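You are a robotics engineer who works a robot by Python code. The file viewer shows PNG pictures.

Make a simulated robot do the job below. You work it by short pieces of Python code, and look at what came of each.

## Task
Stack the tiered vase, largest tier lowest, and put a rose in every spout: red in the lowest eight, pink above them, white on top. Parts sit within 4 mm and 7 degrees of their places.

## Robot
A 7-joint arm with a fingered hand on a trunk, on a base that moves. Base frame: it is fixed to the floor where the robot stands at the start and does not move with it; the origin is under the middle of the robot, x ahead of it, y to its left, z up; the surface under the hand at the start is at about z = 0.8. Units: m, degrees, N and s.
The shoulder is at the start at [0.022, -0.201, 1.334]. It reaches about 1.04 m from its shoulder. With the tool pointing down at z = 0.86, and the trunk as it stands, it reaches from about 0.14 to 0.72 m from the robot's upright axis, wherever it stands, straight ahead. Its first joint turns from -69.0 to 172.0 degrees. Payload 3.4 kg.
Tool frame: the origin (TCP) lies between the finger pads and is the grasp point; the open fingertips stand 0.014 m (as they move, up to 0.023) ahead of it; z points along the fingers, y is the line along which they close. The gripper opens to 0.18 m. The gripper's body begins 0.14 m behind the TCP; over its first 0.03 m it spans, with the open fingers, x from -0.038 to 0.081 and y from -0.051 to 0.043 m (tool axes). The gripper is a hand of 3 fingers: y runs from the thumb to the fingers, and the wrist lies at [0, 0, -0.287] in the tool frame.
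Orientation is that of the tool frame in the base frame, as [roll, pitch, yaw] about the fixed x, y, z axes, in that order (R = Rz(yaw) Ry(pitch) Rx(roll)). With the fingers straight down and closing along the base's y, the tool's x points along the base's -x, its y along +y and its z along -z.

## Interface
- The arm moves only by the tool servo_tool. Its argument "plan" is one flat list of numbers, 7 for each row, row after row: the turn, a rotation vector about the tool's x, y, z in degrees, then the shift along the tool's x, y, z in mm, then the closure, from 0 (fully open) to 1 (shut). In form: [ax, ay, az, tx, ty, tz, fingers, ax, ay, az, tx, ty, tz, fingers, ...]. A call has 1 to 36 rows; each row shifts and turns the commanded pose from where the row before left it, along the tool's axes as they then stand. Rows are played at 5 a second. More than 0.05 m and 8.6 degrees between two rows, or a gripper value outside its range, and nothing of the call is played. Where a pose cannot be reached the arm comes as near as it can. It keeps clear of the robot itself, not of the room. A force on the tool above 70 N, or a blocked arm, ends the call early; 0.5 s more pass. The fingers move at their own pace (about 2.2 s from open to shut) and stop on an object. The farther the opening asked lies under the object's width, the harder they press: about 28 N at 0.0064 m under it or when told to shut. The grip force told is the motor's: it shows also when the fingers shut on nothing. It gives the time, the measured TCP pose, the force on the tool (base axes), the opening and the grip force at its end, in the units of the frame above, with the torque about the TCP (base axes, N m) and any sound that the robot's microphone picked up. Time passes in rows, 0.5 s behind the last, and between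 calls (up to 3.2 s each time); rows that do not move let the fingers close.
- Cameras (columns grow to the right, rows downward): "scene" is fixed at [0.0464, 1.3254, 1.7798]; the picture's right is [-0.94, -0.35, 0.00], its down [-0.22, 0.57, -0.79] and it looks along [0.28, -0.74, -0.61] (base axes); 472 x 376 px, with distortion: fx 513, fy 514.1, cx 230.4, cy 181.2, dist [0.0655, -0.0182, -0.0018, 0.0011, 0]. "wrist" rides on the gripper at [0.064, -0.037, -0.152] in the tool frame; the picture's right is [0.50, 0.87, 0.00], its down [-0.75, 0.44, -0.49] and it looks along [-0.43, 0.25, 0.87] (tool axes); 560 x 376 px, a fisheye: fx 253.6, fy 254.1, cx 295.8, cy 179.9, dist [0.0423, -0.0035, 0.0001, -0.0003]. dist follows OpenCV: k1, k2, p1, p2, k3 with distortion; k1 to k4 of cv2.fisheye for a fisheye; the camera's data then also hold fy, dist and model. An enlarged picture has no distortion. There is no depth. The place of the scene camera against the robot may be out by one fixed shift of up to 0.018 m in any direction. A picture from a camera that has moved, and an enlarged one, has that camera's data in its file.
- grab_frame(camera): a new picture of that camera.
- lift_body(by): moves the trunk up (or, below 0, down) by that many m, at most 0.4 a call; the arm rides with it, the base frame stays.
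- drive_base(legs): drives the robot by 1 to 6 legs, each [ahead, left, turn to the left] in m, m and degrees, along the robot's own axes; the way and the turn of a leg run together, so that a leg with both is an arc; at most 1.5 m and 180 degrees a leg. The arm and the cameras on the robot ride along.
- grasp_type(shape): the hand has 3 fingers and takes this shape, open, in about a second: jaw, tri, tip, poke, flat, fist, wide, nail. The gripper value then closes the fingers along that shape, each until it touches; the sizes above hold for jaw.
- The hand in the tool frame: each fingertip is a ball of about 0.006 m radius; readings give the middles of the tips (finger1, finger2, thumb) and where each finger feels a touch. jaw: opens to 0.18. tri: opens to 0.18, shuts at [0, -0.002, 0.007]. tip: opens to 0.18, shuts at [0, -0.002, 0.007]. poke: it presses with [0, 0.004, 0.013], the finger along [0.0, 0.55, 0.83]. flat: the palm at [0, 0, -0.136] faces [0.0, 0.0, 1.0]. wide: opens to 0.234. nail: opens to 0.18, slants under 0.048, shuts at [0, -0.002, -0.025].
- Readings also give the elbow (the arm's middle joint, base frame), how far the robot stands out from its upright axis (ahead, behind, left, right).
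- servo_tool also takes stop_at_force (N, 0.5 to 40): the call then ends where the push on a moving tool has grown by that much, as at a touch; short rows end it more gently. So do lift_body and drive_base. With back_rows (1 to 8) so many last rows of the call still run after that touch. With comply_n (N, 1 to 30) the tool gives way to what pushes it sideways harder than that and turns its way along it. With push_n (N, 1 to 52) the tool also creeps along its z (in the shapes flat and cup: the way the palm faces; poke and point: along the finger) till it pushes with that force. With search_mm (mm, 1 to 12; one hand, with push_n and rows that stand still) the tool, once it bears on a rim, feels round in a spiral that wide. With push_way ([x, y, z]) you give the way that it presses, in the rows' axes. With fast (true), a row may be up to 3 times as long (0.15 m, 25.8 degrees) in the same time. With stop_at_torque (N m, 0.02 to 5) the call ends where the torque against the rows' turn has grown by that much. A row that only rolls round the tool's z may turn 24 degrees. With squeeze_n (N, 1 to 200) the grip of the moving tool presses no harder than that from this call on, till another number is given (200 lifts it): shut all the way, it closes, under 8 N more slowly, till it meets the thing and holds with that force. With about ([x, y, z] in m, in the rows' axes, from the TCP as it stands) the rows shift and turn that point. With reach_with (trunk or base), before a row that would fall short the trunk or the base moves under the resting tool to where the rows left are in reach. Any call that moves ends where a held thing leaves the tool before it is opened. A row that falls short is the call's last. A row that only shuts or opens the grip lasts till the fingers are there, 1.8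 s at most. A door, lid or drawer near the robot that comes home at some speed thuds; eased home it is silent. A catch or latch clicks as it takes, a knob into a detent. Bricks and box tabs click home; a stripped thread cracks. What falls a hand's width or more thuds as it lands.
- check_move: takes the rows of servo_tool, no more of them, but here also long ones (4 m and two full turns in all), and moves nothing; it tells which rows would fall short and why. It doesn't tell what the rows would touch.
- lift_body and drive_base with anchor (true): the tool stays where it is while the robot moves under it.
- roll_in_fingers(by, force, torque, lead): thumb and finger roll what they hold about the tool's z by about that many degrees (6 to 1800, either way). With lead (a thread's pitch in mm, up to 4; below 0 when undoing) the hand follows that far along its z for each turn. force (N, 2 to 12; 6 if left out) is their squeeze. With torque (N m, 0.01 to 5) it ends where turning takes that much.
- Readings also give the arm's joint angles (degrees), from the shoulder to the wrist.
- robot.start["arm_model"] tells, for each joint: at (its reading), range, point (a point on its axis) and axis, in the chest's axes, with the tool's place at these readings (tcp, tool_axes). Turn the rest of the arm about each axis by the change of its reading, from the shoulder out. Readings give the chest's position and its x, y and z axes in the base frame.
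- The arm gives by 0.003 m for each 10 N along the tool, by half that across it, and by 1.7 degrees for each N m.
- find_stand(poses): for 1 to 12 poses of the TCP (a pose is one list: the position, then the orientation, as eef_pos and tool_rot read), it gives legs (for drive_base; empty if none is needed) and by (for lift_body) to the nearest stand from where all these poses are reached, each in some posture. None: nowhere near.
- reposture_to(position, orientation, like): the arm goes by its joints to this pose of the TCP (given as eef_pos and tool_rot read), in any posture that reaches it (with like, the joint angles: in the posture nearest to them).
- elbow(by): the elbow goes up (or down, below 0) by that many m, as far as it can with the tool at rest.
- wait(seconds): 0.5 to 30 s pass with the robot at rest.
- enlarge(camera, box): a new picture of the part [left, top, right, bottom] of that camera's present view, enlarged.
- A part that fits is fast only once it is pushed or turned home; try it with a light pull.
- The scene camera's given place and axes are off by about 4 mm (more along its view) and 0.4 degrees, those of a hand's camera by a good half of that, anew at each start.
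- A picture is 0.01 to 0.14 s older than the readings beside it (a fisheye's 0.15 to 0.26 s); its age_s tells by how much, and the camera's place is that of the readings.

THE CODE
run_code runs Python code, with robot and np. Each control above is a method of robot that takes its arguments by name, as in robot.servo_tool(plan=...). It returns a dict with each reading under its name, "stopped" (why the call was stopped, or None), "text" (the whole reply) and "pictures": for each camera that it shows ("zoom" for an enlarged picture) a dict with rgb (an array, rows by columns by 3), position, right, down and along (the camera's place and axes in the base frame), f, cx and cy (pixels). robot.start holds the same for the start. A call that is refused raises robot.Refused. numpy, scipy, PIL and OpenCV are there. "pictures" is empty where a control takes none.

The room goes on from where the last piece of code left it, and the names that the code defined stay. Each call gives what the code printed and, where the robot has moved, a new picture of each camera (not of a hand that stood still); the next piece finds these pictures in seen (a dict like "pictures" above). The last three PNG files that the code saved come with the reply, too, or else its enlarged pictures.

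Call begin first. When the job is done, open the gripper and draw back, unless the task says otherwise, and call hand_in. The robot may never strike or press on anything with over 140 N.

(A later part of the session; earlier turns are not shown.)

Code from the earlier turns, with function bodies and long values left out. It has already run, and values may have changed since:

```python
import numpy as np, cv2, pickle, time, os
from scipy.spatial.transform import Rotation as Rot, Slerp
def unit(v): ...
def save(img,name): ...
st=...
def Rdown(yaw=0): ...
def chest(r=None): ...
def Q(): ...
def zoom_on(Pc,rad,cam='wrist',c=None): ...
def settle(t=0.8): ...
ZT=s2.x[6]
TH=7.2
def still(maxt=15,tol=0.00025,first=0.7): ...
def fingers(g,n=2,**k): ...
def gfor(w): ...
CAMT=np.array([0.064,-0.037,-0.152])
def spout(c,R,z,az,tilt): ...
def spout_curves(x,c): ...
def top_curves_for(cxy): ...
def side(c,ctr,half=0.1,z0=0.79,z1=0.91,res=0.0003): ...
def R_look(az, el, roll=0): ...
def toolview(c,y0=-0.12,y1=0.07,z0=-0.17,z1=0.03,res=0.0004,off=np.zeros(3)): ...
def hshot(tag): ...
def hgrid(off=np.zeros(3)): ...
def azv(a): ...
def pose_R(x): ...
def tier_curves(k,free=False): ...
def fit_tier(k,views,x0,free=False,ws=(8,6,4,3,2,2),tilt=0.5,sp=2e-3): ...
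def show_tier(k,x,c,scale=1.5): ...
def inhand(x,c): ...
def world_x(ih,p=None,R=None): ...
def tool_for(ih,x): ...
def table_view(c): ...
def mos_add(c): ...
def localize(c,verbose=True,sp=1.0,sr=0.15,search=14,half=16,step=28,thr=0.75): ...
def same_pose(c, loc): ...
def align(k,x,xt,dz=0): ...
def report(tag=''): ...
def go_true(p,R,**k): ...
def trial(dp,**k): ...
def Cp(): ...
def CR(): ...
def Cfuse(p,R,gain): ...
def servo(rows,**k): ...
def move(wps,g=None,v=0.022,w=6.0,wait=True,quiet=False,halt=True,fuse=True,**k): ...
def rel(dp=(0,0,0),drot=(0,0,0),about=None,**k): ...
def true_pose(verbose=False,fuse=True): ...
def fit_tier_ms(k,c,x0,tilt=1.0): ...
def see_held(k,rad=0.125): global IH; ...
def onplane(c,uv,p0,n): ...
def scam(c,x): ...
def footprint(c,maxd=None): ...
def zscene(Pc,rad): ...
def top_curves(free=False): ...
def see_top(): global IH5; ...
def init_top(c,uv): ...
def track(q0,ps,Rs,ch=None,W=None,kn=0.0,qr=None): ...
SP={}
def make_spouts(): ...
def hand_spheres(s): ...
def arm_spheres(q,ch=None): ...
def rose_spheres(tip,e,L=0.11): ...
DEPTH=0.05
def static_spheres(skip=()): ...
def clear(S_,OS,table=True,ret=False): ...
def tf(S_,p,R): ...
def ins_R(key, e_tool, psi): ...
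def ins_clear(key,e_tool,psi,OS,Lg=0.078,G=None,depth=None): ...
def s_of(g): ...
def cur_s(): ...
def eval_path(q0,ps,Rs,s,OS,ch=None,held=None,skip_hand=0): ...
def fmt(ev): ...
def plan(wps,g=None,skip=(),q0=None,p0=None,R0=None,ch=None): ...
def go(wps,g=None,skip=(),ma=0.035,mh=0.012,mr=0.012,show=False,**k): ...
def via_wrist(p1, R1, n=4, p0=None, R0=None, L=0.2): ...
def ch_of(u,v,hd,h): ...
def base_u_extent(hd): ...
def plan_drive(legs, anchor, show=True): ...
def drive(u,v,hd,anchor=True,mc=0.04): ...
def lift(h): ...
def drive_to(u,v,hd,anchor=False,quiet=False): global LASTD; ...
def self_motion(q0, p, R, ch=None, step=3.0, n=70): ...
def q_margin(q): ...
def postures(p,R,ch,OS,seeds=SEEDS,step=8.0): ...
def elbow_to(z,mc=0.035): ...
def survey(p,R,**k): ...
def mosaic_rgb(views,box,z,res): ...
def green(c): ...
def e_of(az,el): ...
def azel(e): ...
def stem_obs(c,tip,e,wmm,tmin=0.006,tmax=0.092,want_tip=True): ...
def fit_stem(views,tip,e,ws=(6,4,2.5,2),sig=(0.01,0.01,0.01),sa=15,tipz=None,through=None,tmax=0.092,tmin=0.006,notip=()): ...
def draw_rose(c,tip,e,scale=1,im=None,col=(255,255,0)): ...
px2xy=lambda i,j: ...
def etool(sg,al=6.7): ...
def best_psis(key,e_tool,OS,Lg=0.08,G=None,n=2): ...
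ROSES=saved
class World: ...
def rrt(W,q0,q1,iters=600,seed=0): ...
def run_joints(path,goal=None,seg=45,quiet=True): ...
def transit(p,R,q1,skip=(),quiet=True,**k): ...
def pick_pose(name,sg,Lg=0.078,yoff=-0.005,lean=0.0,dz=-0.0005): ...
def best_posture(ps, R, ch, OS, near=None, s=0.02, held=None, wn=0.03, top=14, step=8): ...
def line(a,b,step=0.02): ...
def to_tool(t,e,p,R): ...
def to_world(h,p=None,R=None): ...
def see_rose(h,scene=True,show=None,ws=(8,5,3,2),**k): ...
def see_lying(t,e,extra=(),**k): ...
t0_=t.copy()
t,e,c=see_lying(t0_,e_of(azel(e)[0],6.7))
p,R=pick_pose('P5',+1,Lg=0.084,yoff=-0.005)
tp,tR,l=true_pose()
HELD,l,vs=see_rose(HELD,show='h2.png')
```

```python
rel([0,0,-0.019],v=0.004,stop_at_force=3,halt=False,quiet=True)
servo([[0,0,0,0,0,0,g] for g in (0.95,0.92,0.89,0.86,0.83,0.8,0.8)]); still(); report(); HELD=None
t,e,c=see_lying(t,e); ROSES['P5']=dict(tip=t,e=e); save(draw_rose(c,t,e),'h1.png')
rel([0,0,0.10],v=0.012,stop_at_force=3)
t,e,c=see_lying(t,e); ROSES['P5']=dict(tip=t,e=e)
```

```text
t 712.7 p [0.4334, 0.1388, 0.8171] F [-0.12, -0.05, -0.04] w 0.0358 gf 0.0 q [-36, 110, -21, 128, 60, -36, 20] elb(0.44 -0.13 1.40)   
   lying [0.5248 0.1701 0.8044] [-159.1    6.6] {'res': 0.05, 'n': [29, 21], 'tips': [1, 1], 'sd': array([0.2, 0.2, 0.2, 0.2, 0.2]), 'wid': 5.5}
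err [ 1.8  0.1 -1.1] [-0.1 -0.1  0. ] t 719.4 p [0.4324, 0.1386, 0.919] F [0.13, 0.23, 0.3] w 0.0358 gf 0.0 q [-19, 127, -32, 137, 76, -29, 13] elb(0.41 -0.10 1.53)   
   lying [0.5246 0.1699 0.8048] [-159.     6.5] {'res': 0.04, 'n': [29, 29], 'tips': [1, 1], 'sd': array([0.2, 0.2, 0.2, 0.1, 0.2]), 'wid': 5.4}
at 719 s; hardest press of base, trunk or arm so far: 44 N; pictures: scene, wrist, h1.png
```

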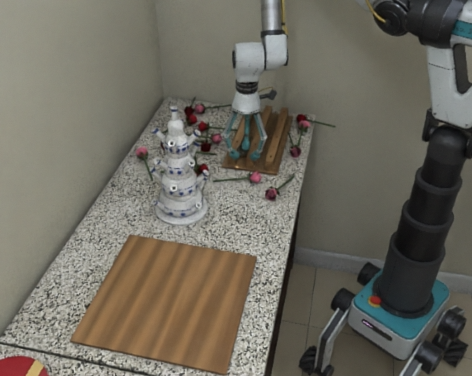

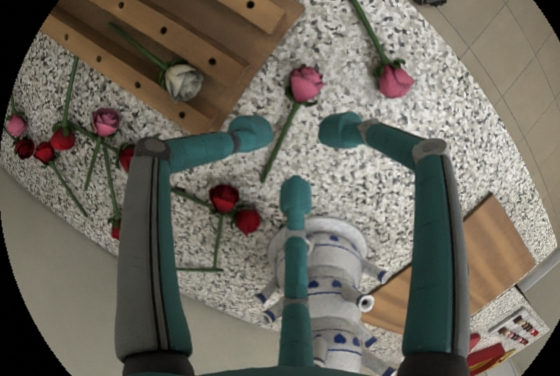

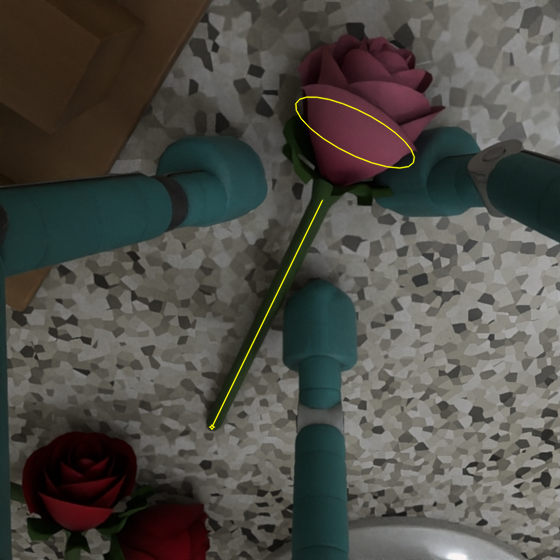

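```python
def rose_spheres(tip,e,L=0.11):
    tip=np.array(tip); e=np.array(e)
    return np.array([(*(tip+e*t),0.003) for t in np.arange(0.002,L,0.008)]+[(*(tip+e*0.120),0.013),(*(tip+e*0.134),0.0195)])
def pick_pose(name,D0=0.132,yo=0.0,lean=0.0,dz=-0.002):
    r=ROSES[name]; az,el=azel(r['e']); R=Rdown(az+90+yo); R=Rot.from_rotvec(np.radians(lean)*np.cross([0,0,1],azv(az))).as_matrix()@R
    G=r['tip']+r['e']*D0+[0,0,dz]; return G-R@np.array([0,0,0.007]),R
p,R=pick_pose('P5'); print(p,clear(tf(hand_spheres(0.034),p,R),static_spheres(('P5',)),table=False))
go((p+[0,0,0.09],R),g=gfor(0.056),skip=('P5',),show=True); true_pose()
move((p+[0,0,0.04],R),v=0.012); true_pose()
move((p,R),v=0.004,stop_at_force=2); tp,tR,l=true_pose(True); print((tp-p)*1000)
r=ROSES['P5']; c=same_pose(zoom_on(r['tip']+r['e']*0.09,0.09),l); cs=zscene(p,0.07)
save(draw_rose(c,r['tip'],r['e'],1.4),'h1.png'); save(cv2.resize(cs['rgb'],None,fx=1.6,fy=1.6),'h2.png')
```

```text
[0.4021 0.123  0.8248] (np.float64(0.006599900891842293), 'rack', 16)
   plan: arm 148 sidewall@16, hand 57 rack@16, rose 1000 @0, ikerr 0.1, q [-6, 117, -39, 141, 70, -41, 98] marg [46, 20, 108, 3, 86, 74, 74]
err [ 0.5 -0.8  0.2] [-0.4 -0.5 -0. ] t 725.0 p [0.4016, 0.1238, 0.9146] F [0.21, 0.11, -0.02] w 0.0556 gf 0.1 q [-5, 117, -41, 142, 69, -41, 98] elb(0.40 -0.17 1.48)   
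err [ 0.5  1.2 -0.3] [0.2 0.2 0.1] t 728.3 p [0.4016, 0.1218, 0.8651] F [-0.17, -0.15, -0.12] w 0.0556 gf 0.2 q [-9, 108, -41, 138, 60, -45, 102] elb(0.42 -0.18 1.42)   
err [ 1.5 -1.1  0.4] [0.2 0.2 0.1] t 732.4 p [0.4006, 0.1241, 0.8244] F [-0.06, 0.35, 0.01] w 0.0556 gf 0.1 q [-11, 100, -40, 134, 55, -48, 101] elb(0.43 -0.19 1.37)   
localize n 81 d [ 0.1  -1.92  0.28 -0.07 -0.02 -0.  ] res px 0.06
[-1.4427 -0.7739 -0.1366]
at 732 s; hardest press of base, trunk or arm so far: 44 N; pictures: scene, wrist, h1.png, h2.png
```

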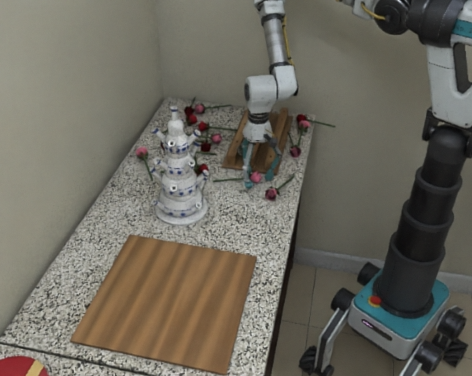

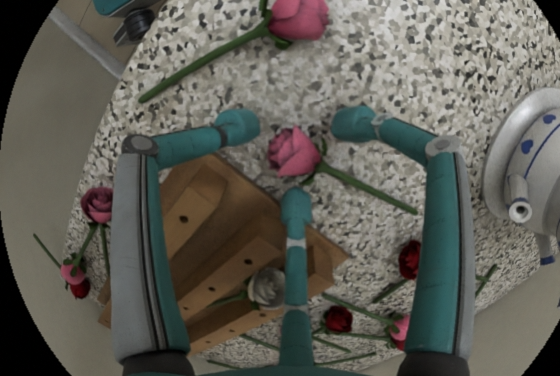

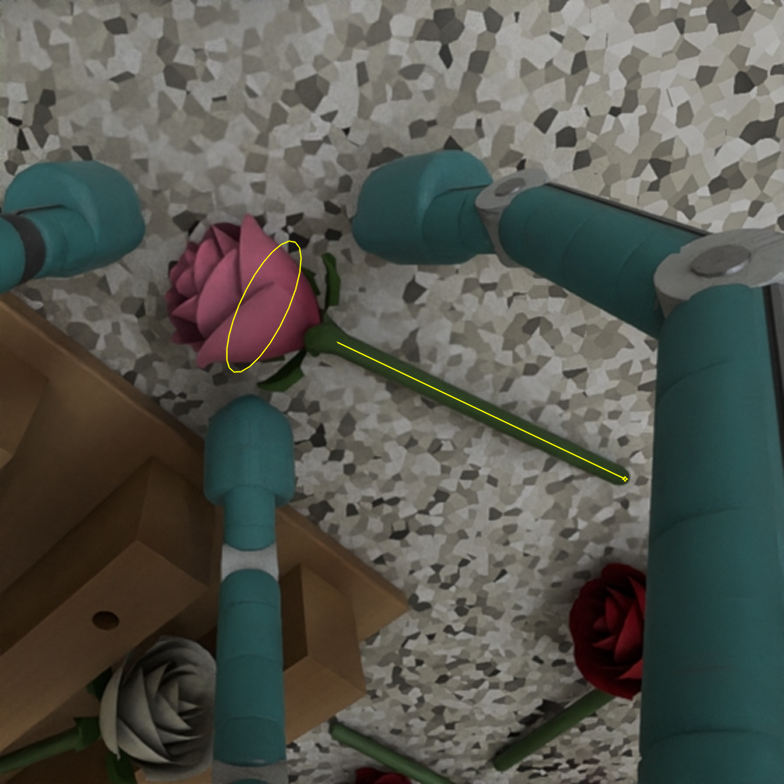

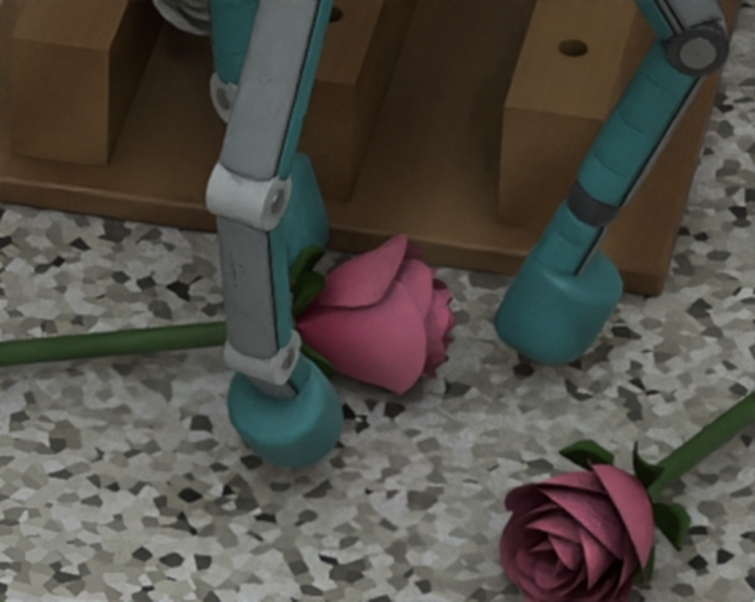

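```python
def see_rose(h,scene=True,show=None,ws=(8,5,3,2),quiet=False,**k):
    l=true_pose()[2]; t,e=to_world(h,l['tcp'],l['R']); c=same_pose(zoom_on(t+e*0.07,0.09),l); vs=[c]
    if scene: vs.append(zscene(t+e*0.07,0.085))
    t,e,info=fit_stem(vs,t,e,ws=ws,through=(t+e*0.132,0.003),tmax=0.1,**k); h=to_tool(t,e,l['tcp'],l['R'])
    if not quiet: print('   rose in hand: tip',(h[0]*1000).round(1),'e',h[1].round(3),'bloom',((h[0]+h[1]*0.132)*1000).round(1),info,'loc',l['nloc'])
    if show: save(np.hstack([cv2.resize(draw_rose(v,t,e,1.3 if i==0 else 1.93),(728 if i==0 else 914,728)) for i,v in enumerate(vs)]),show)
    l['info']=info
    return h,l,vs
servo([[0,0,0,0,0,0,g] for g in (0.72,0.75,0.78,0.81,0.84,1.0,1.0,1.0)],squeeze_n=5); still(); report(); print(st.r['fingertips'],st.r.get('touch'))
HELD=to_tool(r['tip'],r['e'],tp,tR); ROSES.pop('P5')
HELD,l,vs=see_rose(HELD,show='h1.png')
rel([0,0,0.02],v=0.006); print(st.r['fingertips'],st.r.get('touch'))
HELD,l,vs=see_rose(HELD)
settle(8); report(); print(st.r['fingertips'],st.r.get('touch'))
HELD,l,vs=see_rose(HELD,show='h2.png')
```

```text
t 736.2 p [0.4006, 0.1241, 0.8244] F [-0.13, 0.08, 0.04] w 0.034 gf 4.6 q [-11, 100, -40, 134, 55, -48, 101] elb(0.43 -0.19 1.37)   touch 3
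[[0.0192, 0.0113, 0.0065], [-0.0188, 0.0099, 0.0074], [0.0007, -0.0225, 0.0073]] [[0.0167, 0.0079, 0.0082], [-0.0158, 0.0071, 0.0077], [0.0004, -0.019, 0.0075]]
   rose in hand: tip [  0.4 131.2  20.8] e [ 0.005 -0.993 -0.121] bloom [1.1 0.1 4.8] {'res': 0.05, 'n': [32, 32], 'tips': [1, 1], 'sd': array([0.4, 0.3, 0.4, 0.2, 0.4]), 'wid': 5.5} loc 79
err [-0.2 -1.7 -0.5] [0.1 0.1 0. ] t 739.1 p [0.4017, 0.1245, 0.8452] F [0.02, -0.02, 0.16] w 0.0336 gf 4.9 q [-10, 104, -41, 136, 57, -47, 102] elb(0.42 -0.18 1.39)   touch 3
[[0.0191, 0.0096, 0.0073], [-0.0188, 0.0099, 0.0074], [0.0, -0.0243, 0.0065]] [[0.0159, 0.0072, 0.0084], [-0.0163, 0.0066, 0.0071], [0.0005, -0.0188, 0.0074]]
   rose in hand: tip [ -1.2 129.   22.6] e [ 0.004 -0.992 -0.123] bloom [-0.6 -1.9  6.3] {'res': 0.05, 'n': [32, 32], 'tips': [1, 1], 'sd': array([0.4, 0.3, 0.3, 0.2, 0.3]), 'wid': 5.5} loc 97
 t 747.1 p [0.4017, 0.1245, 0.8451] F [0.03, -0.04, -0.21] w 0.0337 gf 4.4 q [-10, 104, -41, 136, 57, -47, 102] elb(0.42 -0.18 1.39)   touch 3
[[0.0191, 0.0096, 0.0073], [-0.0185, 0.0088, 0.0067], [0.0, -0.0243, 0.0065]] [[0.0161, 0.0076, 0.0075], [-0.0159, 0.0055, 0.0081], [-0.0005, -0.0204, 0.0082]]
   rose in hand: tip [ -2.4 128.6  21.6] e [ 0.011 -0.993 -0.116] bloom [-0.9 -2.5  6.3] {'res': 0.04, 'n': [32, 32], 'tips': [1, 1], 'sd': array([0.4, 0.3, 0.3, 0.2, 0.3]), 'wid': 5.5} loc 98
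at 747 s; hardest press of base, trunk or arm so far: 44 N; pictures: scene, wrist, h1.png, h2.png
```

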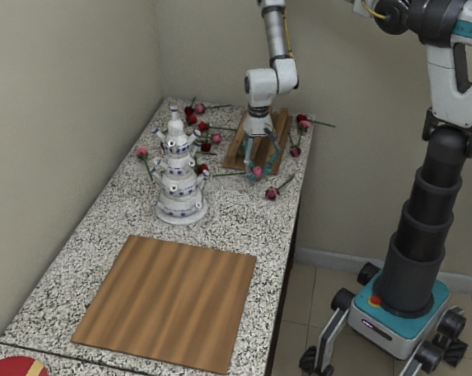

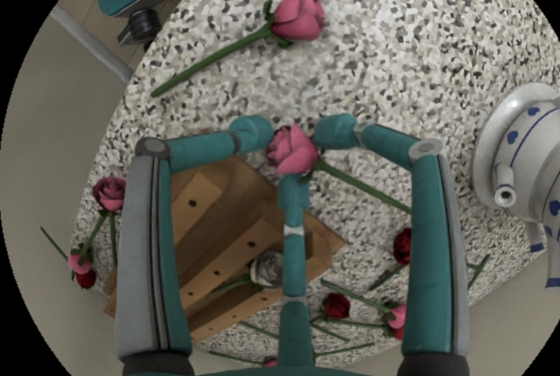

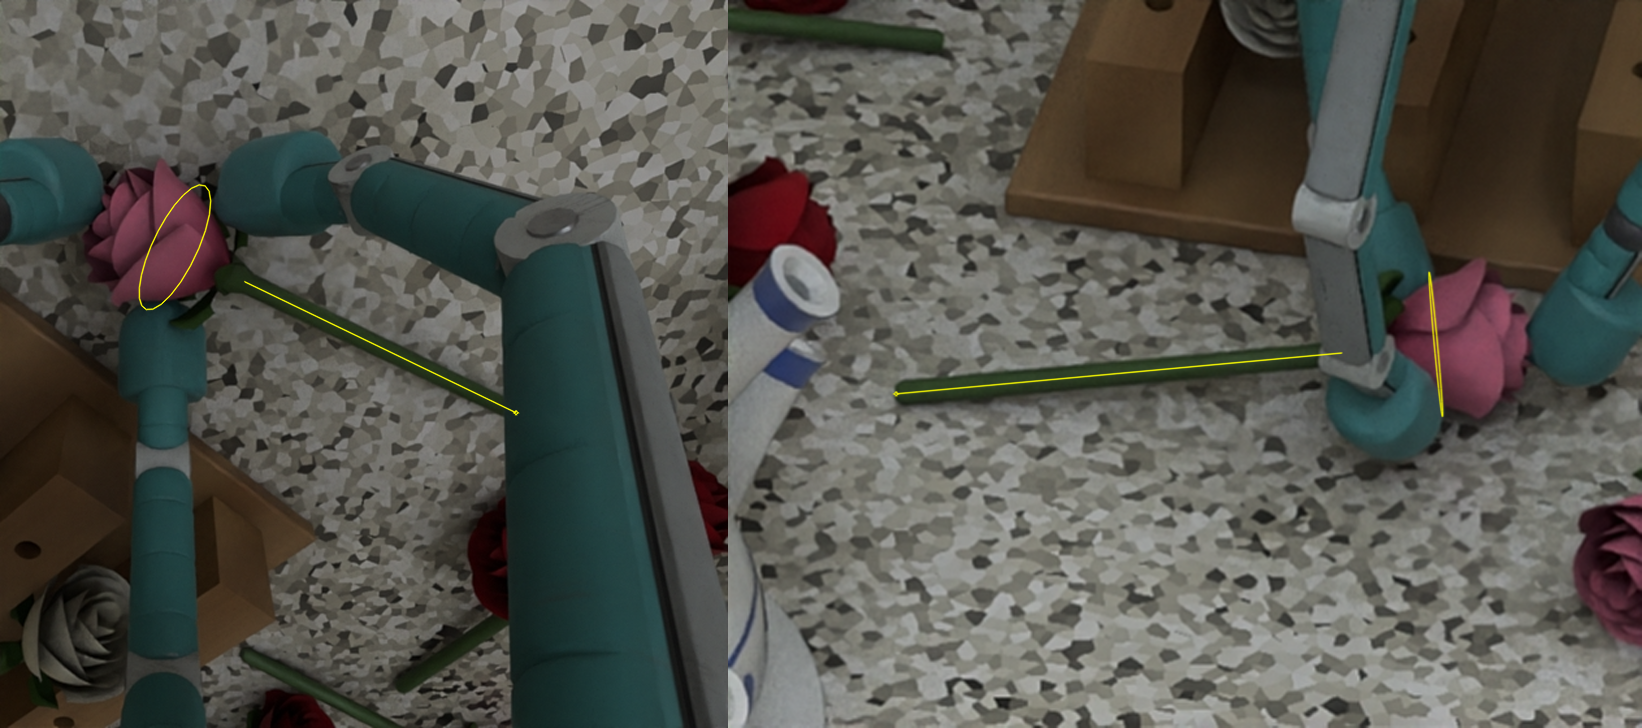

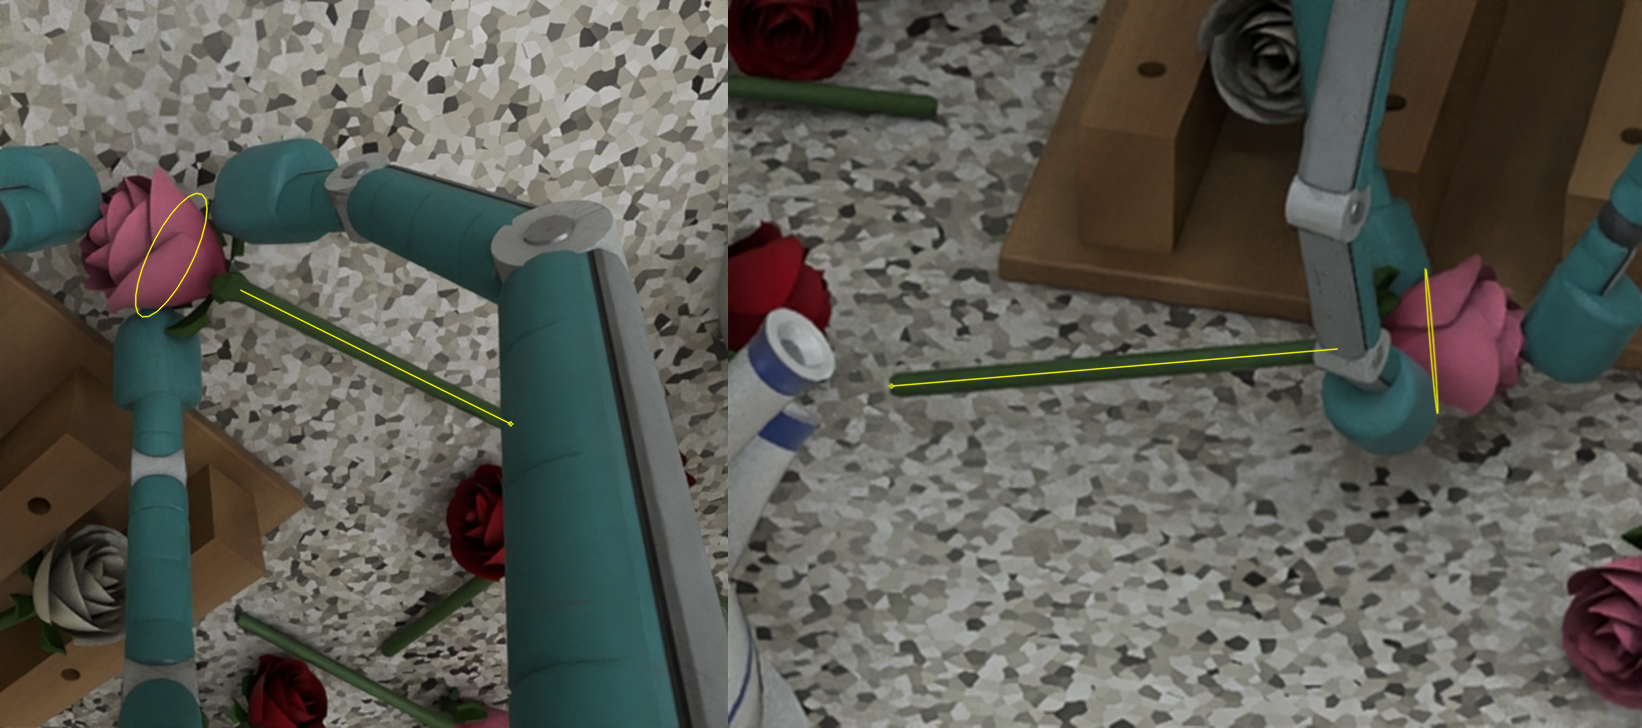

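```python
def ins_pose(key,h,psi,depth):
    R=ins_R(key,h[1],psi); r,a,az=SP[key]; return r-a*depth-R@h[0],R
H23=hand_spheres(0.023); H34=hand_spheres(0.035)
def ins_clear(key,h,psi,OS):
    p,R=ins_pose(key,h,psi,DEPTH); a=SP[key][1]
    S_=np.vstack([tf(HH,pp,R) for pp,HH in [(p,H34),(p+a*0.025,H23),(p+a*0.05,H23),(p+a*0.075,H23),(p-R[:,2]*0.03,H34),(p-R[:,2]*0.06,H34)]])
    return clear(S_,OS),p,R
def nominal(al): e=np.array([0,-np.cos(np.radians(al)),-np.sin(np.radians(al))]); return np.array([0,-0.002,0.006])-e*0.132,e
psis=list(range(-90,270,15)); print(' '*13+''.join('%4d'%p for p in psis))
for mode in ('topdown','all'):
  for key in sorted(SP,reverse=True):
    PLACED={k:(SP[k][0]-SP[k][1]*DEPTH,SP[k][1]) for k in SP if (k[0]>=key[0] or mode=='all') and k!=key}
    sv=ROSES; ROSES={k:v for k,v in sv.items() if (k[0]=='R' and key[0]>1) or key[0]>2}; OS=static_spheres(); ROSES=sv
    print(key,'az%4d'%((SP[key][2]-TH)%360),''.join('%4d'%c if c>0 else '   .' for c in [ins_clear(key,nominal(14),psi,OS)[0][0]*1000 for psi in psis]))
  print()
PLACED={}
```

```text
-90 -75 -60 -45 -30 -15   0  15  30  45  60  75  90 105 120 135 150 165 180 195 210 225 240 255
(5, 0) az 352    .   .   .   .   .  54  54  54  54  54  54  54  54  54  54  54  54  54  54  54  54   .   .   .
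(4, 3) az 276   53  53   .   .   .   .   .   .   .   .   .   .   .   .   .   8  30  28  28  40  53  53  53  53
(4, 2) az 186   53  53  53  53  53  40  28  28  30   8   .   .   .   .   .   7  30  28  28  40  53  53  53  53
(4, 1) az  96   53  53  53  53  53  40  28  28  30   7   .   .   .   .   .   .   .   .   .   .   .   .  53  53
(4, 0) az   6    .   .   .   .   .   .  27  28  30   7   .   .   .   .   .   8  18   .   .   .   .   .   .   .
(3, 3) az 322    .   .   .   .   .   .   .   .   .   3   .   .   .   .   .   0   .   .   .  13  22   .   .   .
(3, 2) az 232   13  10  31  26  20  11   .   .   .   .   .   .   .   .   .   0   .   .   .  12  21  28  35  31
(3, 1) az 142   51  42  34  26  20  10   .   .   .   3   .   .   .   .   .   1   .   .   .  12  21  28  35  44
(3, 0) az  52    .   .  34  27  21  11   .   .   .   3   .   .   .   .   .   .   .   .   .   .   .   .   .   .
(2, 3) az 277    .   .   .   .   .   .   .   .   .   .   .   .   .   .   .   .   .   .   .  15  25   2   .   .
(2, 2) az 187   36  30  32  33  25  16   .   .   .   .   .   .   .   .   .   .   .   .   .  16  26  33  40  42
(2, 1) az  97    .   .   5  32  25  16   .   .   .   .   .   .   .   .   .   .   .   .   .   .   .   1  13   .
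(2, 0) az   7    .   .   .   .   .   .   .   .   .   .   .   .   .   .   .   .   .   .   .   .   .   .   .   .
(1, 3) az 322    .   .   .   .   .   .   .   .   .   .   .   .   .   .   .   .   .   .   .  17  16   .   .   .
(1, 2) az 232    .   .   .   .   .  18   .   .   .   .   .   .   .   .   .   .   .   .   .  17  31  13   .   .
(1, 1) az 142    .   .   7  26  32  18   .   .   .   .   .   .   .   .   .   .   .   .   .  17  18   .   .   .
(1, 0) az  52    .   .   .   .  14  17   .   .   .   .   .   .   .   .   .   .   .   .   .   .   .   .   .   .

(5, 0) az 352    .   .   .   .   .  39  49  54  47  39  41  39  48  54  47  39  41  39  49  54  47   .   .   .
(4, 3) az 276   23  20   .   .   .   .   .   .   .   .   .   .   .   .   .   8  15  18  26  36  25  18  14  16
(4, 2) az 186   24  20  17  19  26  36  28  22  17   8   .   .   .   .   .   7  15  19  26  36  26  18  15  17
(4, 1) az  96   24  20  17  19  26  36  28  21  17   7   .   .   .   .   .   .   .   .   .   .   .   .  15  17
(4, 0) az   6    .   .   .   .   .   .  27  21  17   7   .   .   .   .   .   8  14   .   .   .   .   .   .   .
(3, 3) az 322    .   .   .   .   .   .   .   .   .   3   .   .   .   .   .   0   .   .   .  13  22   .   .   .
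(3, 2) az 232   13  10  19  20  20  11   .   .   .   .   .   .   .   .   .   0   .   .   .  12  21  19  19  23
(3, 1) az 142   31  24  19  19  20  10   .   .   .   3   .   .   .   .   .   1   .   .   .  12  21  19  19  23
(3, 0) az  52    .   .  20  20  21  11   .   .   .   3   .   .   .   .   .   .   .   .   .   .   .   .   .   .
(2, 3) az 277    .   .   .   .   .   .   .   .   .   .   .   .   .   .   .   .   .   .   .  15  25   2   .   .
(2, 2) az 187   36  29  22  20  25  16   .   .   .   .   .   .   .   .   .   .   .   .   .  16  26  20  23  30
(2, 1) az  97    .   .   5  20  25  16   .   .   .   .   .   .   .   .   .   .   .   .   .   .   .   1  13   .
(2, 0) az   7    .   .   .   .   .   .   .   .   .   .   .   .   .   .   .   .   .   .   .   .   .   .   .   .
(1, 3) az 322    .   .   .   .   .   .   .   .   .   .   .   .   .   .   .   .   .   .   .  17  16   .   .   .
(1, 2) az 232    .   .   .   .   .  18   .   .   .   .   .   .   .   .   .   .   .   .   .  17  31  13   .   .
(1, 1) az 142    .   .   7  26  32  18   .   .   .   .   .   .   .   .   .   .   .   .   .  17  18   .   .   .
(1, 0) az  52    .   .   .   .  14  17   .   .   .   .   .   .   .   .   .   .   .   .   .   .   .   .   .   .
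at 747 s; hardest press of base, trunk or arm so far: 44 N; pictures: none, as the robot has not moved
```

```python
def nominal(al,top=270,ph=0):
    d=azv(top+ph); e=d*np.cos(np.radians(al))-np.array([0,0,np.sin(np.radians(al))]); return d*0.002+[0,0,0.006]-e*0.132,e
sv=ROSES; ROSES={}
for key in [(2,0)]:
  for mode in ('topdown','first'):
    PLACED={k:(SP[k][0]-SP[k][1]*DEPTH,SP[k][1]) for k in SP if (k[0]>=key[0] and mode=='topdown' or k[0]>=4) and k!=key}; OS=static_spheres()
    for top in (270,30):
      for al in (-8,0,7,14):
        s=''
        for rg in (range(-40,61,4),range(120,221,4)):
            c,psi=max([(ins_clear(key,nominal(al,top),psi,OS)[0],psi) for psi in rg]); s+=' | psi %4d %4.0f %-9s sph %2d'%(psi,c[0]*1000,c[1],c[2]%len(H23))
        print(key,mode,top,'%3d'%al,s)
ROSES=sv; PLACED={}
```

```text
(2, 0) topdown 270  -8  | psi  -16    9 spout30   sph  3 | psi  148   -7 rose@23   sph 25
(2, 0) topdown 270   0  | psi  -12    8 rose@30   sph  4 | psi  144   -1 spout43   sph 17
(2, 0) topdown 270   7  | psi   -8    1 rose@30   sph  4 | psi  144   -1 rose@33   sph 39
(2, 0) topdown 270  14  | psi   36   -2 rose@30   sph 39 | psi  148   -3 rose@33   sph 23
(2, 0) topdown 30  -8  | psi   -8   -3 backwall  sph 42 | psi  184   -8 backwall  sph 45
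(2, 0) topdown 30   0  | psi   36   -2 spout41   sph 17 | psi  148  -10 rose@43   sph 42
(2, 0) topdown 30   7  | psi   36   -1 spout41   sph 17 | psi  144   -1 rose@33   sph 39
(2, 0) topdown 30  14  | psi   36   -2 rose@30   sph 39 | psi  148   -3 rose@33   sph 36
(2, 0) first 270  -8  | psi  -16    9 spout30   sph  3 | psi  148   -0 vase      sph 17
(2, 0) first 270   0  | psi  -12   10 spout30   sph  3 | psi  152    7 spout33   sph 15
(2, 0) first 270   7  | psi   24   14 spout30   sph  3 | psi  148    8 spout43   sph 17
(2, 0) first 270  14  | psi   24   19 spout40   sph  3 | psi  144    5 spout40   sph 19
(2, 0) first 30  -8  | psi   -4    1 spout30   sph 18 | psi  180    2 spout33   sph 32
(2, 0) first 30   0  | psi   28    7 spout30   sph 15 | psi  156    8 spout33   sph 28
(2, 0) first 30   7  | psi   28   15 spout40   sph 18 | psi  156   15 spout33   sph 32
(2, 0) first 30  14  | psi   24   19 spout40   sph 16 | psi  156   22 spout33   sph 28
at 747 s; hardest press of base, trunk or arm so far: 44 N; pictures: none, as the robot has not moved
```

```python
lib13=r'''
DB=0.1315; RB=0.018
def rose_spheres(tip,e,L=0.11):
    tip=np.array(tip); e=np.array(e)
    return np.array([(*(tip+e*t),0.003) for t in np.arange(0.002,L,0.008)]+[(*(tip+e*0.118),0.010),(*(tip+e*DB),0.0195)])
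def grasp_R(e,top,lean,roll=0):
    az=azel(e)[0]; R=Rdown(az-180+top)   # tool azimuth 'top' points along the rose, toward the bloom
    return Rot.from_rotvec(np.radians(roll)*azv(az)).as_matrix()@Rot.from_rotvec(np.radians(lean)*np.cross([0,0,1],azv(az))).as_matrix()@R
def pick_pose(name,top,lean,roll=0,dz=0.001):
    r=ROSES[name]; R=grasp_R(r['e'],top,lean,roll); return r['tip']+r['e']*DB-R@np.array([0,0,0.007-dz]),R
def pick_clear(name,p,R,OS,s=0.033):
    H=hand_spheres(s); up=np.array([0,0,1.])
    S_=np.vstack([tf(H,p-R[:,2]*d,R) for d in (0,0.012,0.025,0.04,0.07,0.10)]+[tf(hand_spheres(0.024),p,R)])
    c=clear(S_,OS,table=False); low=(tf(H,p,R)[[0,13,26],2]).min()-0.006-ZT
    st_=rose_spheres(ROSES[name]['tip'],ROSES[name]['e'])[:-2]; Hs=tf(hand_spheres(0.024),p,R)
    own=(np.linalg.norm(Hs[:,None,:3]-st_[None,:,:3],axis=2)-Hs[:,None,3]-0.003).min()
    return c,low,own
def tip_hidden(h,s=0.024):
    H=hand_spheres(s); out=1
    for t in (h[0]-h[1]*0.004,h[0]+h[1]*0.004):
        d=unit(t-CAMT-np.array([-0.0035,0.002,-0.0023])); X=H[:39,:3]-CAMT-np.array([-0.0035,0.002,-0.0023]); al=X@d; m=al>0.03
        out=min(out,((np.linalg.norm(X-al[:,None]*d,axis=1)-H[:39,3])/al)[m].min())
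    return np.degrees(out)
def see_rose(h,scene=True,show=None,ws=(8,5,3,2),quiet=False,**k):
    l=true_pose()[2]; t,e=to_world(h,l['tcp'],l['R']); c=same_pose(zoom_on(t+e*0.07,0.09),l); vs=[c]
    if scene: vs.append(zscene(t+e*0.07,0.085))
    t,e,info=fit_stem(vs,t,e,ws=ws,through=(t+e*DB,0.002),tmax=0.1,notip=(0,) if tip_hidden(h)<0.3 else (),**k); h=to_tool(t,e,l['tcp'],l['R'])
    if not quiet: print('   rose in hand: tip',(h[0]*1000).round(1),'e',h[1].round(3),'bloom',((h[0]+h[1]*DB)*1000).round(1),info,'loc',l['nloc'])
    if show: save(np.hstack([cv2.resize(draw_rose(v,t,e,1.3 if i==0 else 1.93),(728 if i==0 else 914,728)) for i,v in enumerate(vs)]),show)
    l['info']=info
    return h,l,vs
def lay_down(name,xy,az,zs=None,s_open=0.033,roll=0):
    global HELD
    zs=ZT if zs is None else zs; e=e_of(az,6.8); tip=np.array([*xy,zs+RB])-e*DB
    b=unit(np.array([0,0,1.])-HELD[1]*HELD[1][2]); w=unit(np.array([0,0,-1.])+e*e[2]); w=Rot.from_rotvec(np.radians(roll)*e).apply(w)
    R=np.stack([e,w,np.cross(e,w)],1)@np.stack([HELD[1],b,np.cross(HELD[1],b)],1).T; p=tip-R@HELD[0]; OS=static_spheres()
    c=clear(tf(hand_spheres(s_open),p,R),OS,table=False); c2=clear(rose_spheres(tip,e),OS,table=False); print('   lay: hand',c,'rose',c2); assert c[0]>0.008 and c2[0]>0.005
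    bp=best_posture(line(p+[0,0,0.09],p),R,chest(),OS,near=Q()); assert bp and bp[1]>3, bp
    transit(p+[0,0,0.09],R,bp[2]); HELD,l,vs=see_rose(HELD)
    p=tip+e*DB-R@(HELD[0]+HELD[1]*DB)
    move((p+[0,0,0.012],R),v=0.012,quiet=True); true_pose(); move((p+[0,0,0.0005],R),v=0.003,stop_at_force=2,halt=False,quiet=True)
    g=gfor(2*(s_open-0.006)); servo([[0,0,0,0,0,0,x] for x in np.linspace(0.8,g,5)]+[[0,0,0,0,0,0,g]]); HELD=None; still()
    rel(-CR()[:,2]*0.09,v=0.012,quiet=True)
    t,e,c=see_lying(tip,e); ROSES[name]=dict(tip=t,e=e)
'''
open('lib13.py','w').write(lib13); exec(lib13)
for top in (270,278,290,30,22,10,150):
    print(top,[round(tip_hidden(nominal(al,top)),1) for al in (0,7,14,21)])
R=grasp_R(e_of(40,0),278,0); print(np.degrees(np.arctan2(*(R.T@e_of(40,0))[[1,0]]))%360)
rel([0,0,0.07],v=0.012)
lay_down('P5',(0.385,0.275),-50)
```

```text
270 [np.float64(-0.7), np.float64(1.0), np.float64(3.4), np.float64(4.9)]
278 [np.float64(3.0), np.float64(3.9), np.float64(5.5), np.float64(7.7)]
290 [np.float64(7.1), np.float64(8.7), np.float64(10.3), np.float64(11.6)]
30 [np.float64(-0.8), np.float64(0.9), np.float64(3.4), np.float64(4.5)]
22 [np.float64(3.0), np.float64(3.8), np.float64(5.4), np.float64(7.5)]
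10 [np.float64(7.0), np.float64(8.7), np.float64(10.2), np.float64(11.5)]
150 [np.float64(41.4), np.float64(38.6), np.float64(35.6), np.float64(32.5)]
278.0
err [ 2.1 -1.2  0.8] [ 0.  0. -0.] t 750.6 p [0.3997, 0.1247, 0.9143] F [-0.12, 0.01, -0.23] w 0.0336 gf 5.8 q [-5, 117, -40, 142, 68, -42, 100] elb(0.41 -0.17 1.48)   touch 3
   lay: hand (np.float64(0.05402099559163255), 'P6', 2) rose (np.float64(0.0670327963502865), 'P6', 15)
transit(2 legs, 10s) t 755.6 p [0.3844, 0.277, 0.9157] F [-0.01, -0.22, 0.33] w 0.0338 gf 5.1 q [21, 70, -34, 130, 68, -93, -15] elb(0.43 -0.14 1.20)   touch 3
   rose in hand: tip [ -0.5 128.   21.4] e [ 0.    -0.992 -0.126] bloom [-0.5 -2.4  4.8] {'res': 0.06, 'n': [31, 32], 'tips': [1, 1], 'sd': array([0.5, 0.6, 0.3, 0.1, 0.3]), 'wid': 5.5} loc 228
   lying [0.3002 0.3743 0.8044] [-49.5   6.5] {'res': 0.05, 'n': [22, 29], 'tips': [1, 1], 'sd': array([0.2, 0.2, 0.3, 0.1, 0.4]), 'wid': 5.7}
at 769 s; hardest press of base, trunk or arm so far: 44 N; pictures: scene, wrist, 1119_zoom.png, 1121_zoom.png, 1123_zoom.png
```

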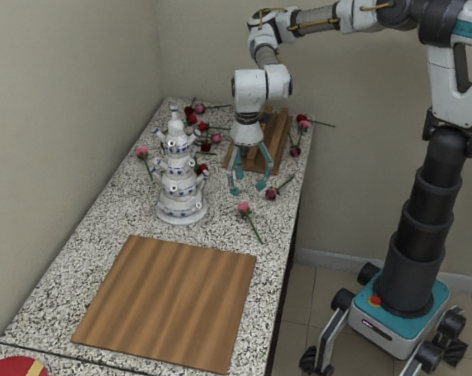

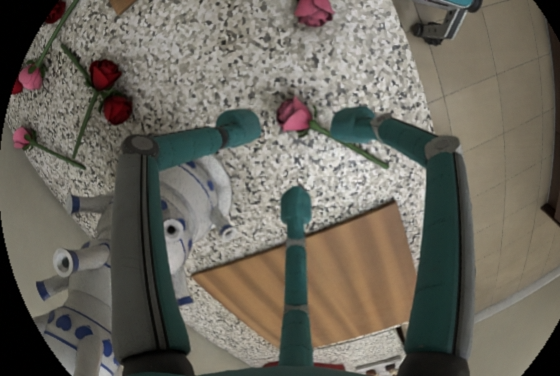

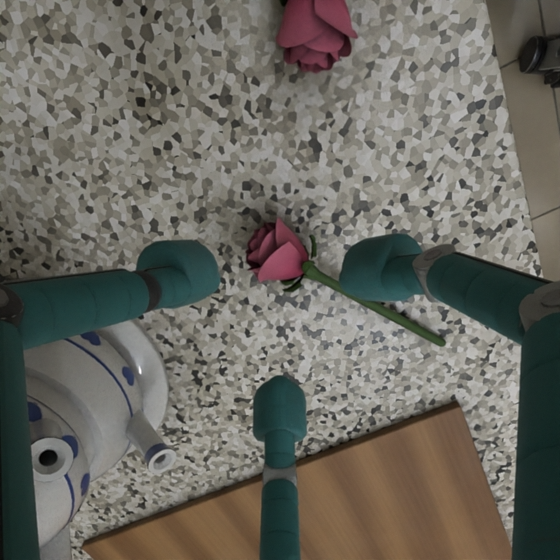

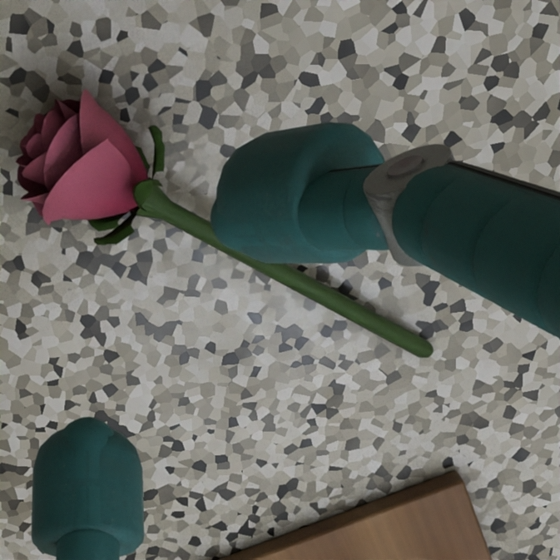

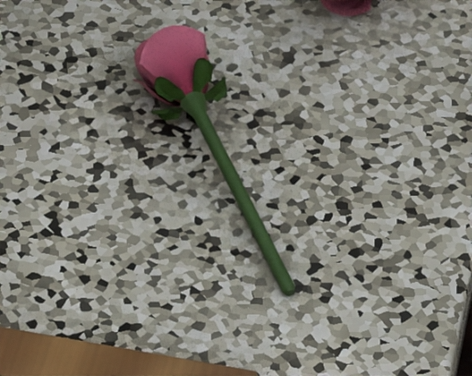

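```python
TOPS=[278,288,298,262,250,22,12,2,38,50,150,138,162,128,172]
def pick_options(name,tops=TOPS,leans=(0,8,16),rolls=(0,-12,12),s=0.031):
    OS=static_spheres((name,)); out=[]
    O,names=OS; near=np.linalg.norm(O[:,:2]-(ROSES[name]['tip']+ROSES[name]['e']*DB)[:2],axis=1)<0.25; OS=(O[near],[n for n,k in zip(names,near) if k])
    for top in tops:
        for lean in leans:
            for roll in rolls:
                p,R=pick_pose(name,top,lean,roll); c,low,own=pick_clear(name,p,R,OS,s)
                h=to_tool(ROSES[name]['tip'],ROSES[name]['e'],p,R)
                if low<0.003 or own<0.002: continue
                out.append(dict(top=top,lean=lean,roll=roll,c=c[0],what=c[1],low=low,own=own,vis=tip_hidden(h),p=p,R=R,h=h))
    out.sort(key=lambda o:-(min(o['c'],0.012)-1e-4*abs(o['roll'])-5e-5*abs(o['lean'])+(0.002 if o['vis']>2 else 0)+min(o['own'],0.006)*0.3)); return out
def ostr(o): return 'top %d lean %d roll %d: %.0f %s (low %.0f own %.0f vis %.0f)'%(o['top'],o['lean'],o['roll'],o['c']*1000,o['what'],o['low']*1000,o['own']*1000,o['vis'])
t0=time.time()
for name in ['R6','R7','R1','R2','R3','R4','R5','R8']:
    L=pick_options(name); print(name,' | '.join(ostr(o) for o in L[:3]))
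print(time.time()-t0)
```

```text
R6 top 298 lean 8 roll -12: -4 R7 (low 5 own 3 vis 12) | top 298 lean 16 roll 0: -6 R7 (low 5 own 5 vis 11) | top 298 lean 8 roll 0: -7 R7 (low 8 own 3 vis 12)
R7 top 138 lean 8 roll -12: -5 R6 (low 5 own 12 vis 33) | top 22 lean 0 roll 0: -8 R6 (low 10 own 12 vis 4) | top 22 lean 8 roll -12: -7 R6 (low 6 own 13 vis 5)
R1 top 2 lean 0 roll 12: -2 P2 (low 8 own 3 vis 12) | top 2 lean 8 roll 0: -4 P2 (low 7 own 5 vis 11) | top 2 lean 0 roll 0: -5 P2 (low 11 own 3 vis 12)
R2 top 150 lean 0 roll -12: 8 R4 (low 6 own 15 vis 39) | top 22 lean 0 roll 12: 8 R3 (low 6 own 11 vis 4) | top 22 lean 8 roll 12: 9 R4 (low 6 own 12 vis 6)
R3 top 2 lean 16 roll 0: -9 P3 (low 4 own 7 vis 9) | top 2 lean 8 roll 0: -9 P3 (low 8 own 5 vis 11) | top 2 lean 0 roll 0: -9 P3 (low 12 own 3 vis 12)
R4 top 288 lean 16 roll 12: 12 R5 (low 5 own 10 vis 10) | top 172 lean 16 roll 12: 13 R5 (low 6 own 8 vis 28) | top 162 lean 16 roll 12: 12 R5 (low 5 own 12 vis 31)
R5 top 22 lean 0 roll 0: 4 P2 (low 12 own 12 vis 4) | top 138 lean 0 roll 0: 4 P2 (low 12 own 10 vis 35) | top 12 lean 0 roll -12: 5 P2 (low 6 own 8 vis 7)
R8 top 2 lean 0 roll 0: -5 rack (low 11 own 3 vis 12) | top 2 lean 8 roll 0: -6 rack (low 7 own 5 vis 11) | top 2 lean 16 roll 0: -6 rack (low 4 own 7 vis 9)
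2.748560667037964
at 769 s; hardest press of base, trunk or arm so far: 44 N; pictures: none, as the robot has not moved
```

```python
def rose_spheres(tip,e,L=0.11):
    tip=np.array(tip); e=np.array(e)
    return np.array([(*(tip+e*t),0.003) for t in np.arange(0.002,L,0.008)]+[(*(tip+e*0.116),0.006),(*(tip+e*DB),0.0183)])
FT=list(range(236,306,5))+list(range(-4,66,5))+list(range(116,186,5))
t0=time.time()
for name in ['R6','R7','R1','R3','R8','P2','P4','P3','P7','P8','P1','P6']:
    L=pick_options(name,FT,(-8,0,8,16,22),(0,-10,10,-18,18),s=0.029); print(name,' | '.join(ostr(o) for o in L[:3]))
print(time.time()-t0)
```

```text
R6 top 1 lean 22 roll -18: -1 R7 (low 3 own 6 vis 9) | top 121 lean 22 roll -18: -1 R7 (low 3 own 6 vis 26) | top 301 lean 8 roll -10: -2 R7 (low 6 own 2 vis 11)
R7 top 16 lean 16 roll -18: -4 vase (low 4 own 12 vis 9) | top 136 lean 16 roll -18: -4 vase (low 4 own 12 vis 30) | top 21 lean 8 roll -10: -5 R6 (low 7 own 13 vis 5)
R1 top 116 lean 8 roll 0: 1 P2 (low 8 own 3 vis 27) | top -4 lean 8 roll 0: 1 P2 (low 8 own 3 vis 9) | top -4 lean 8 roll -10: 1 P2 (low 6 own 3 vis 9)
R3 top -4 lean 16 roll 0: -4 P3 (low 5 own 5 vis 7) | top 116 lean 16 roll 0: -4 P3 (low 5 own 5 vis 24) | top -4 lean 8 roll 10: -3 P3 (low 6 own 2 vis 8)
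R8 top -4 lean 16 roll 0: -2 rack (low 5 own 5 vis 7) | top 116 lean 16 roll 0: -2 rack (low 5 own 5 vis 24) | top 116 lean 8 roll 0: -2 rack (low 8 own 3 vis 27)
P2 top 281 lean 0 roll -18: 12 R1 (low 4 own 10 vis 6) | top 161 lean 0 roll -18: 12 R1 (low 4 own 10 vis 35) | top 166 lean 8 roll -18: 12 R1 (low 5 own 9 vis 31)
P4 top 241 lean 16 roll -18: 7 R5 (low 3 own 6 vis -1) | top -4 lean 16 roll -10: 4 rack (low 7 own 4 vis 9) | top 116 lean 16 roll -10: 4 rack (low 7 own 4 vis 26)
P3 top 1 lean -8 roll 0: -8 R3 (low 7 own 2 vis 11) | top 121 lean -8 roll 0: -8 R3 (low 7 own 2 vis 34) | top 1 lean -8 roll -10: -8 R3 (low 6 own 3 vis 10)
P7 top 131 lean 0 roll 0: 12 rack (low 13 own 7 vis 35) | top 126 lean 0 roll 0: 14 rack (low 13 own 5 vis 33) | top 131 lean 8 roll 0: 13 rack (low 10 own 8 vis 32)
P8 top 11 lean 0 roll 0: 12 rack (low 14 own 7 vis 9) | top 16 lean -8 roll 0: 12 rack (low 11 own 9 vis 5) | top 21 lean -8 roll 0: 12 R8 (low 11 own 11 vis 3)
P1 top 141 lean -8 roll 0: 12 backwall (low 9 own 11 vis 40) | top 146 lean -8 roll 0: 17 backwall (low 9 own 13 vis 41) | top 151 lean -8 roll 0: 13 backwall (low 9 own 14 vis 42)
P6 top 276 lean 0 roll 0: 39 P5 (low 11 own 13 vis 3) | top 281 lean 0 roll 0: 41 P5 (low 11 own 11 vis 5) | top 286 lean 0 roll 0: 43 P5 (low 11 own 8 vis 7)
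35.20176458358765
at 769 s; hardest press of base, trunk or arm so far: 44 N; pictures: none, as the robot has not moved
```

```python
t0=time.time()
sv=dict(ROSES)
for name,gone in [('R6',()),('R7',('R6',)),('R1',()),('R3',('R2',)),('R8',()),('R8',('P8',)),('P4',('R4',)),('R5',('R4','P4'))]:
    ROSES={k:v for k,v in sv.items() if k not in gone}
    L=pick_options(name,range(0,360,8),(-16,-8,0,12,22,30),(0,-10,10,-18,18),s=0.029); print(name,' | '.join(ostr(o) for o in L[:4]))
ROSES=sv
print(time.time()-t0)
```

```text
R6 top 88 lean 30 roll 0: 8 R7 (low 5 own 2 vis 13) | top 208 lean 30 roll 0: 8 R7 (low 5 own 2 vis 13) | top 96 lean 30 roll 0: 6 R7 (low 4 own 2 vis 17) | top 216 lean 30 roll 0: 6 R7 (low 4 own 2 vis 10)
R7 top 152 lean -8 roll 0: 12 vase (low 8 own 14 vis 42) | top 152 lean -16 roll 0: 15 spout23 (low 6 own 14 vis 45) | top 160 lean -16 roll 0: 13 spout12 (low 5 own 10 vis 41) | top 288 lean -16 roll 0: 21 spout12 (low 4 own 7 vis 5)
R1 top 232 lean 12 roll -10: 4 P2 (low 5 own 3 vis 3) | top 112 lean 12 roll -10: 4 P2 (low 5 own 3 vis 25) | top 352 lean 12 roll -10: 4 P2 (low 5 own 3 vis 7) | top 120 lean 0 roll 10: 0 P2 (low 9 own 2 vis 30)
R3 top 88 lean 30 roll 0: 7 P3 (low 4 own 6 vis 12) | top 208 lean 30 roll 0: 7 P3 (low 4 own 6 vis 11) | top 96 lean 30 roll 0: 6 P3 (low 3 own 6 vis 14) | top 216 lean 30 roll 0: 6 P3 (low 3 own 6 vis 9)
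R8 top 104 lean 22 roll 0: 2 rack (low 4 own 4 vis 19) | top 112 lean 12 roll 0: 0 rack (low 7 own 3 vis 24) | top 352 lean 12 roll 0: 0 rack (low 7 own 3 vis 7) | top 344 lean 22 roll 0: 2 rack (low 4 own 4 vis 2)
R8 top 104 lean 22 roll 0: 2 rack (low 4 own 4 vis 19) | top 112 lean 12 roll 0: 0 rack (low 7 own 3 vis 24) | top 352 lean 12 roll 0: 0 rack (low 7 own 3 vis 7) | top 344 lean 22 roll 0: 2 rack (low 4 own 4 vis 2)
P4 top 224 lean 22 roll -10: 8 R5 (low 4 own 2 vis 7) | top 224 lean 22 roll 0: 7 R5 (low 5 own 2 vis 7) | top 104 lean 22 roll -10: 8 rack (low 4 own 2 vis 20) | top 344 lean 22 roll -10: 8 rack (low 4 own 2 vis 3)
R5 top 152 lean -16 roll 0: 11 P2 (low 8 own 14 vis 44) | top 160 lean -16 roll 0: 11 P2 (low 7 own 10 vis 41) | top 168 lean -16 roll 0: 11 P2 (low 7 own 7 vis 38) | top 288 lean -16 roll 0: 11 P2 (low 7 own 7 vis 5)
25.274251461029053
at 769 s; hardest press of base, trunk or arm so far: 44 N; pictures: none, as the robot has not moved
```

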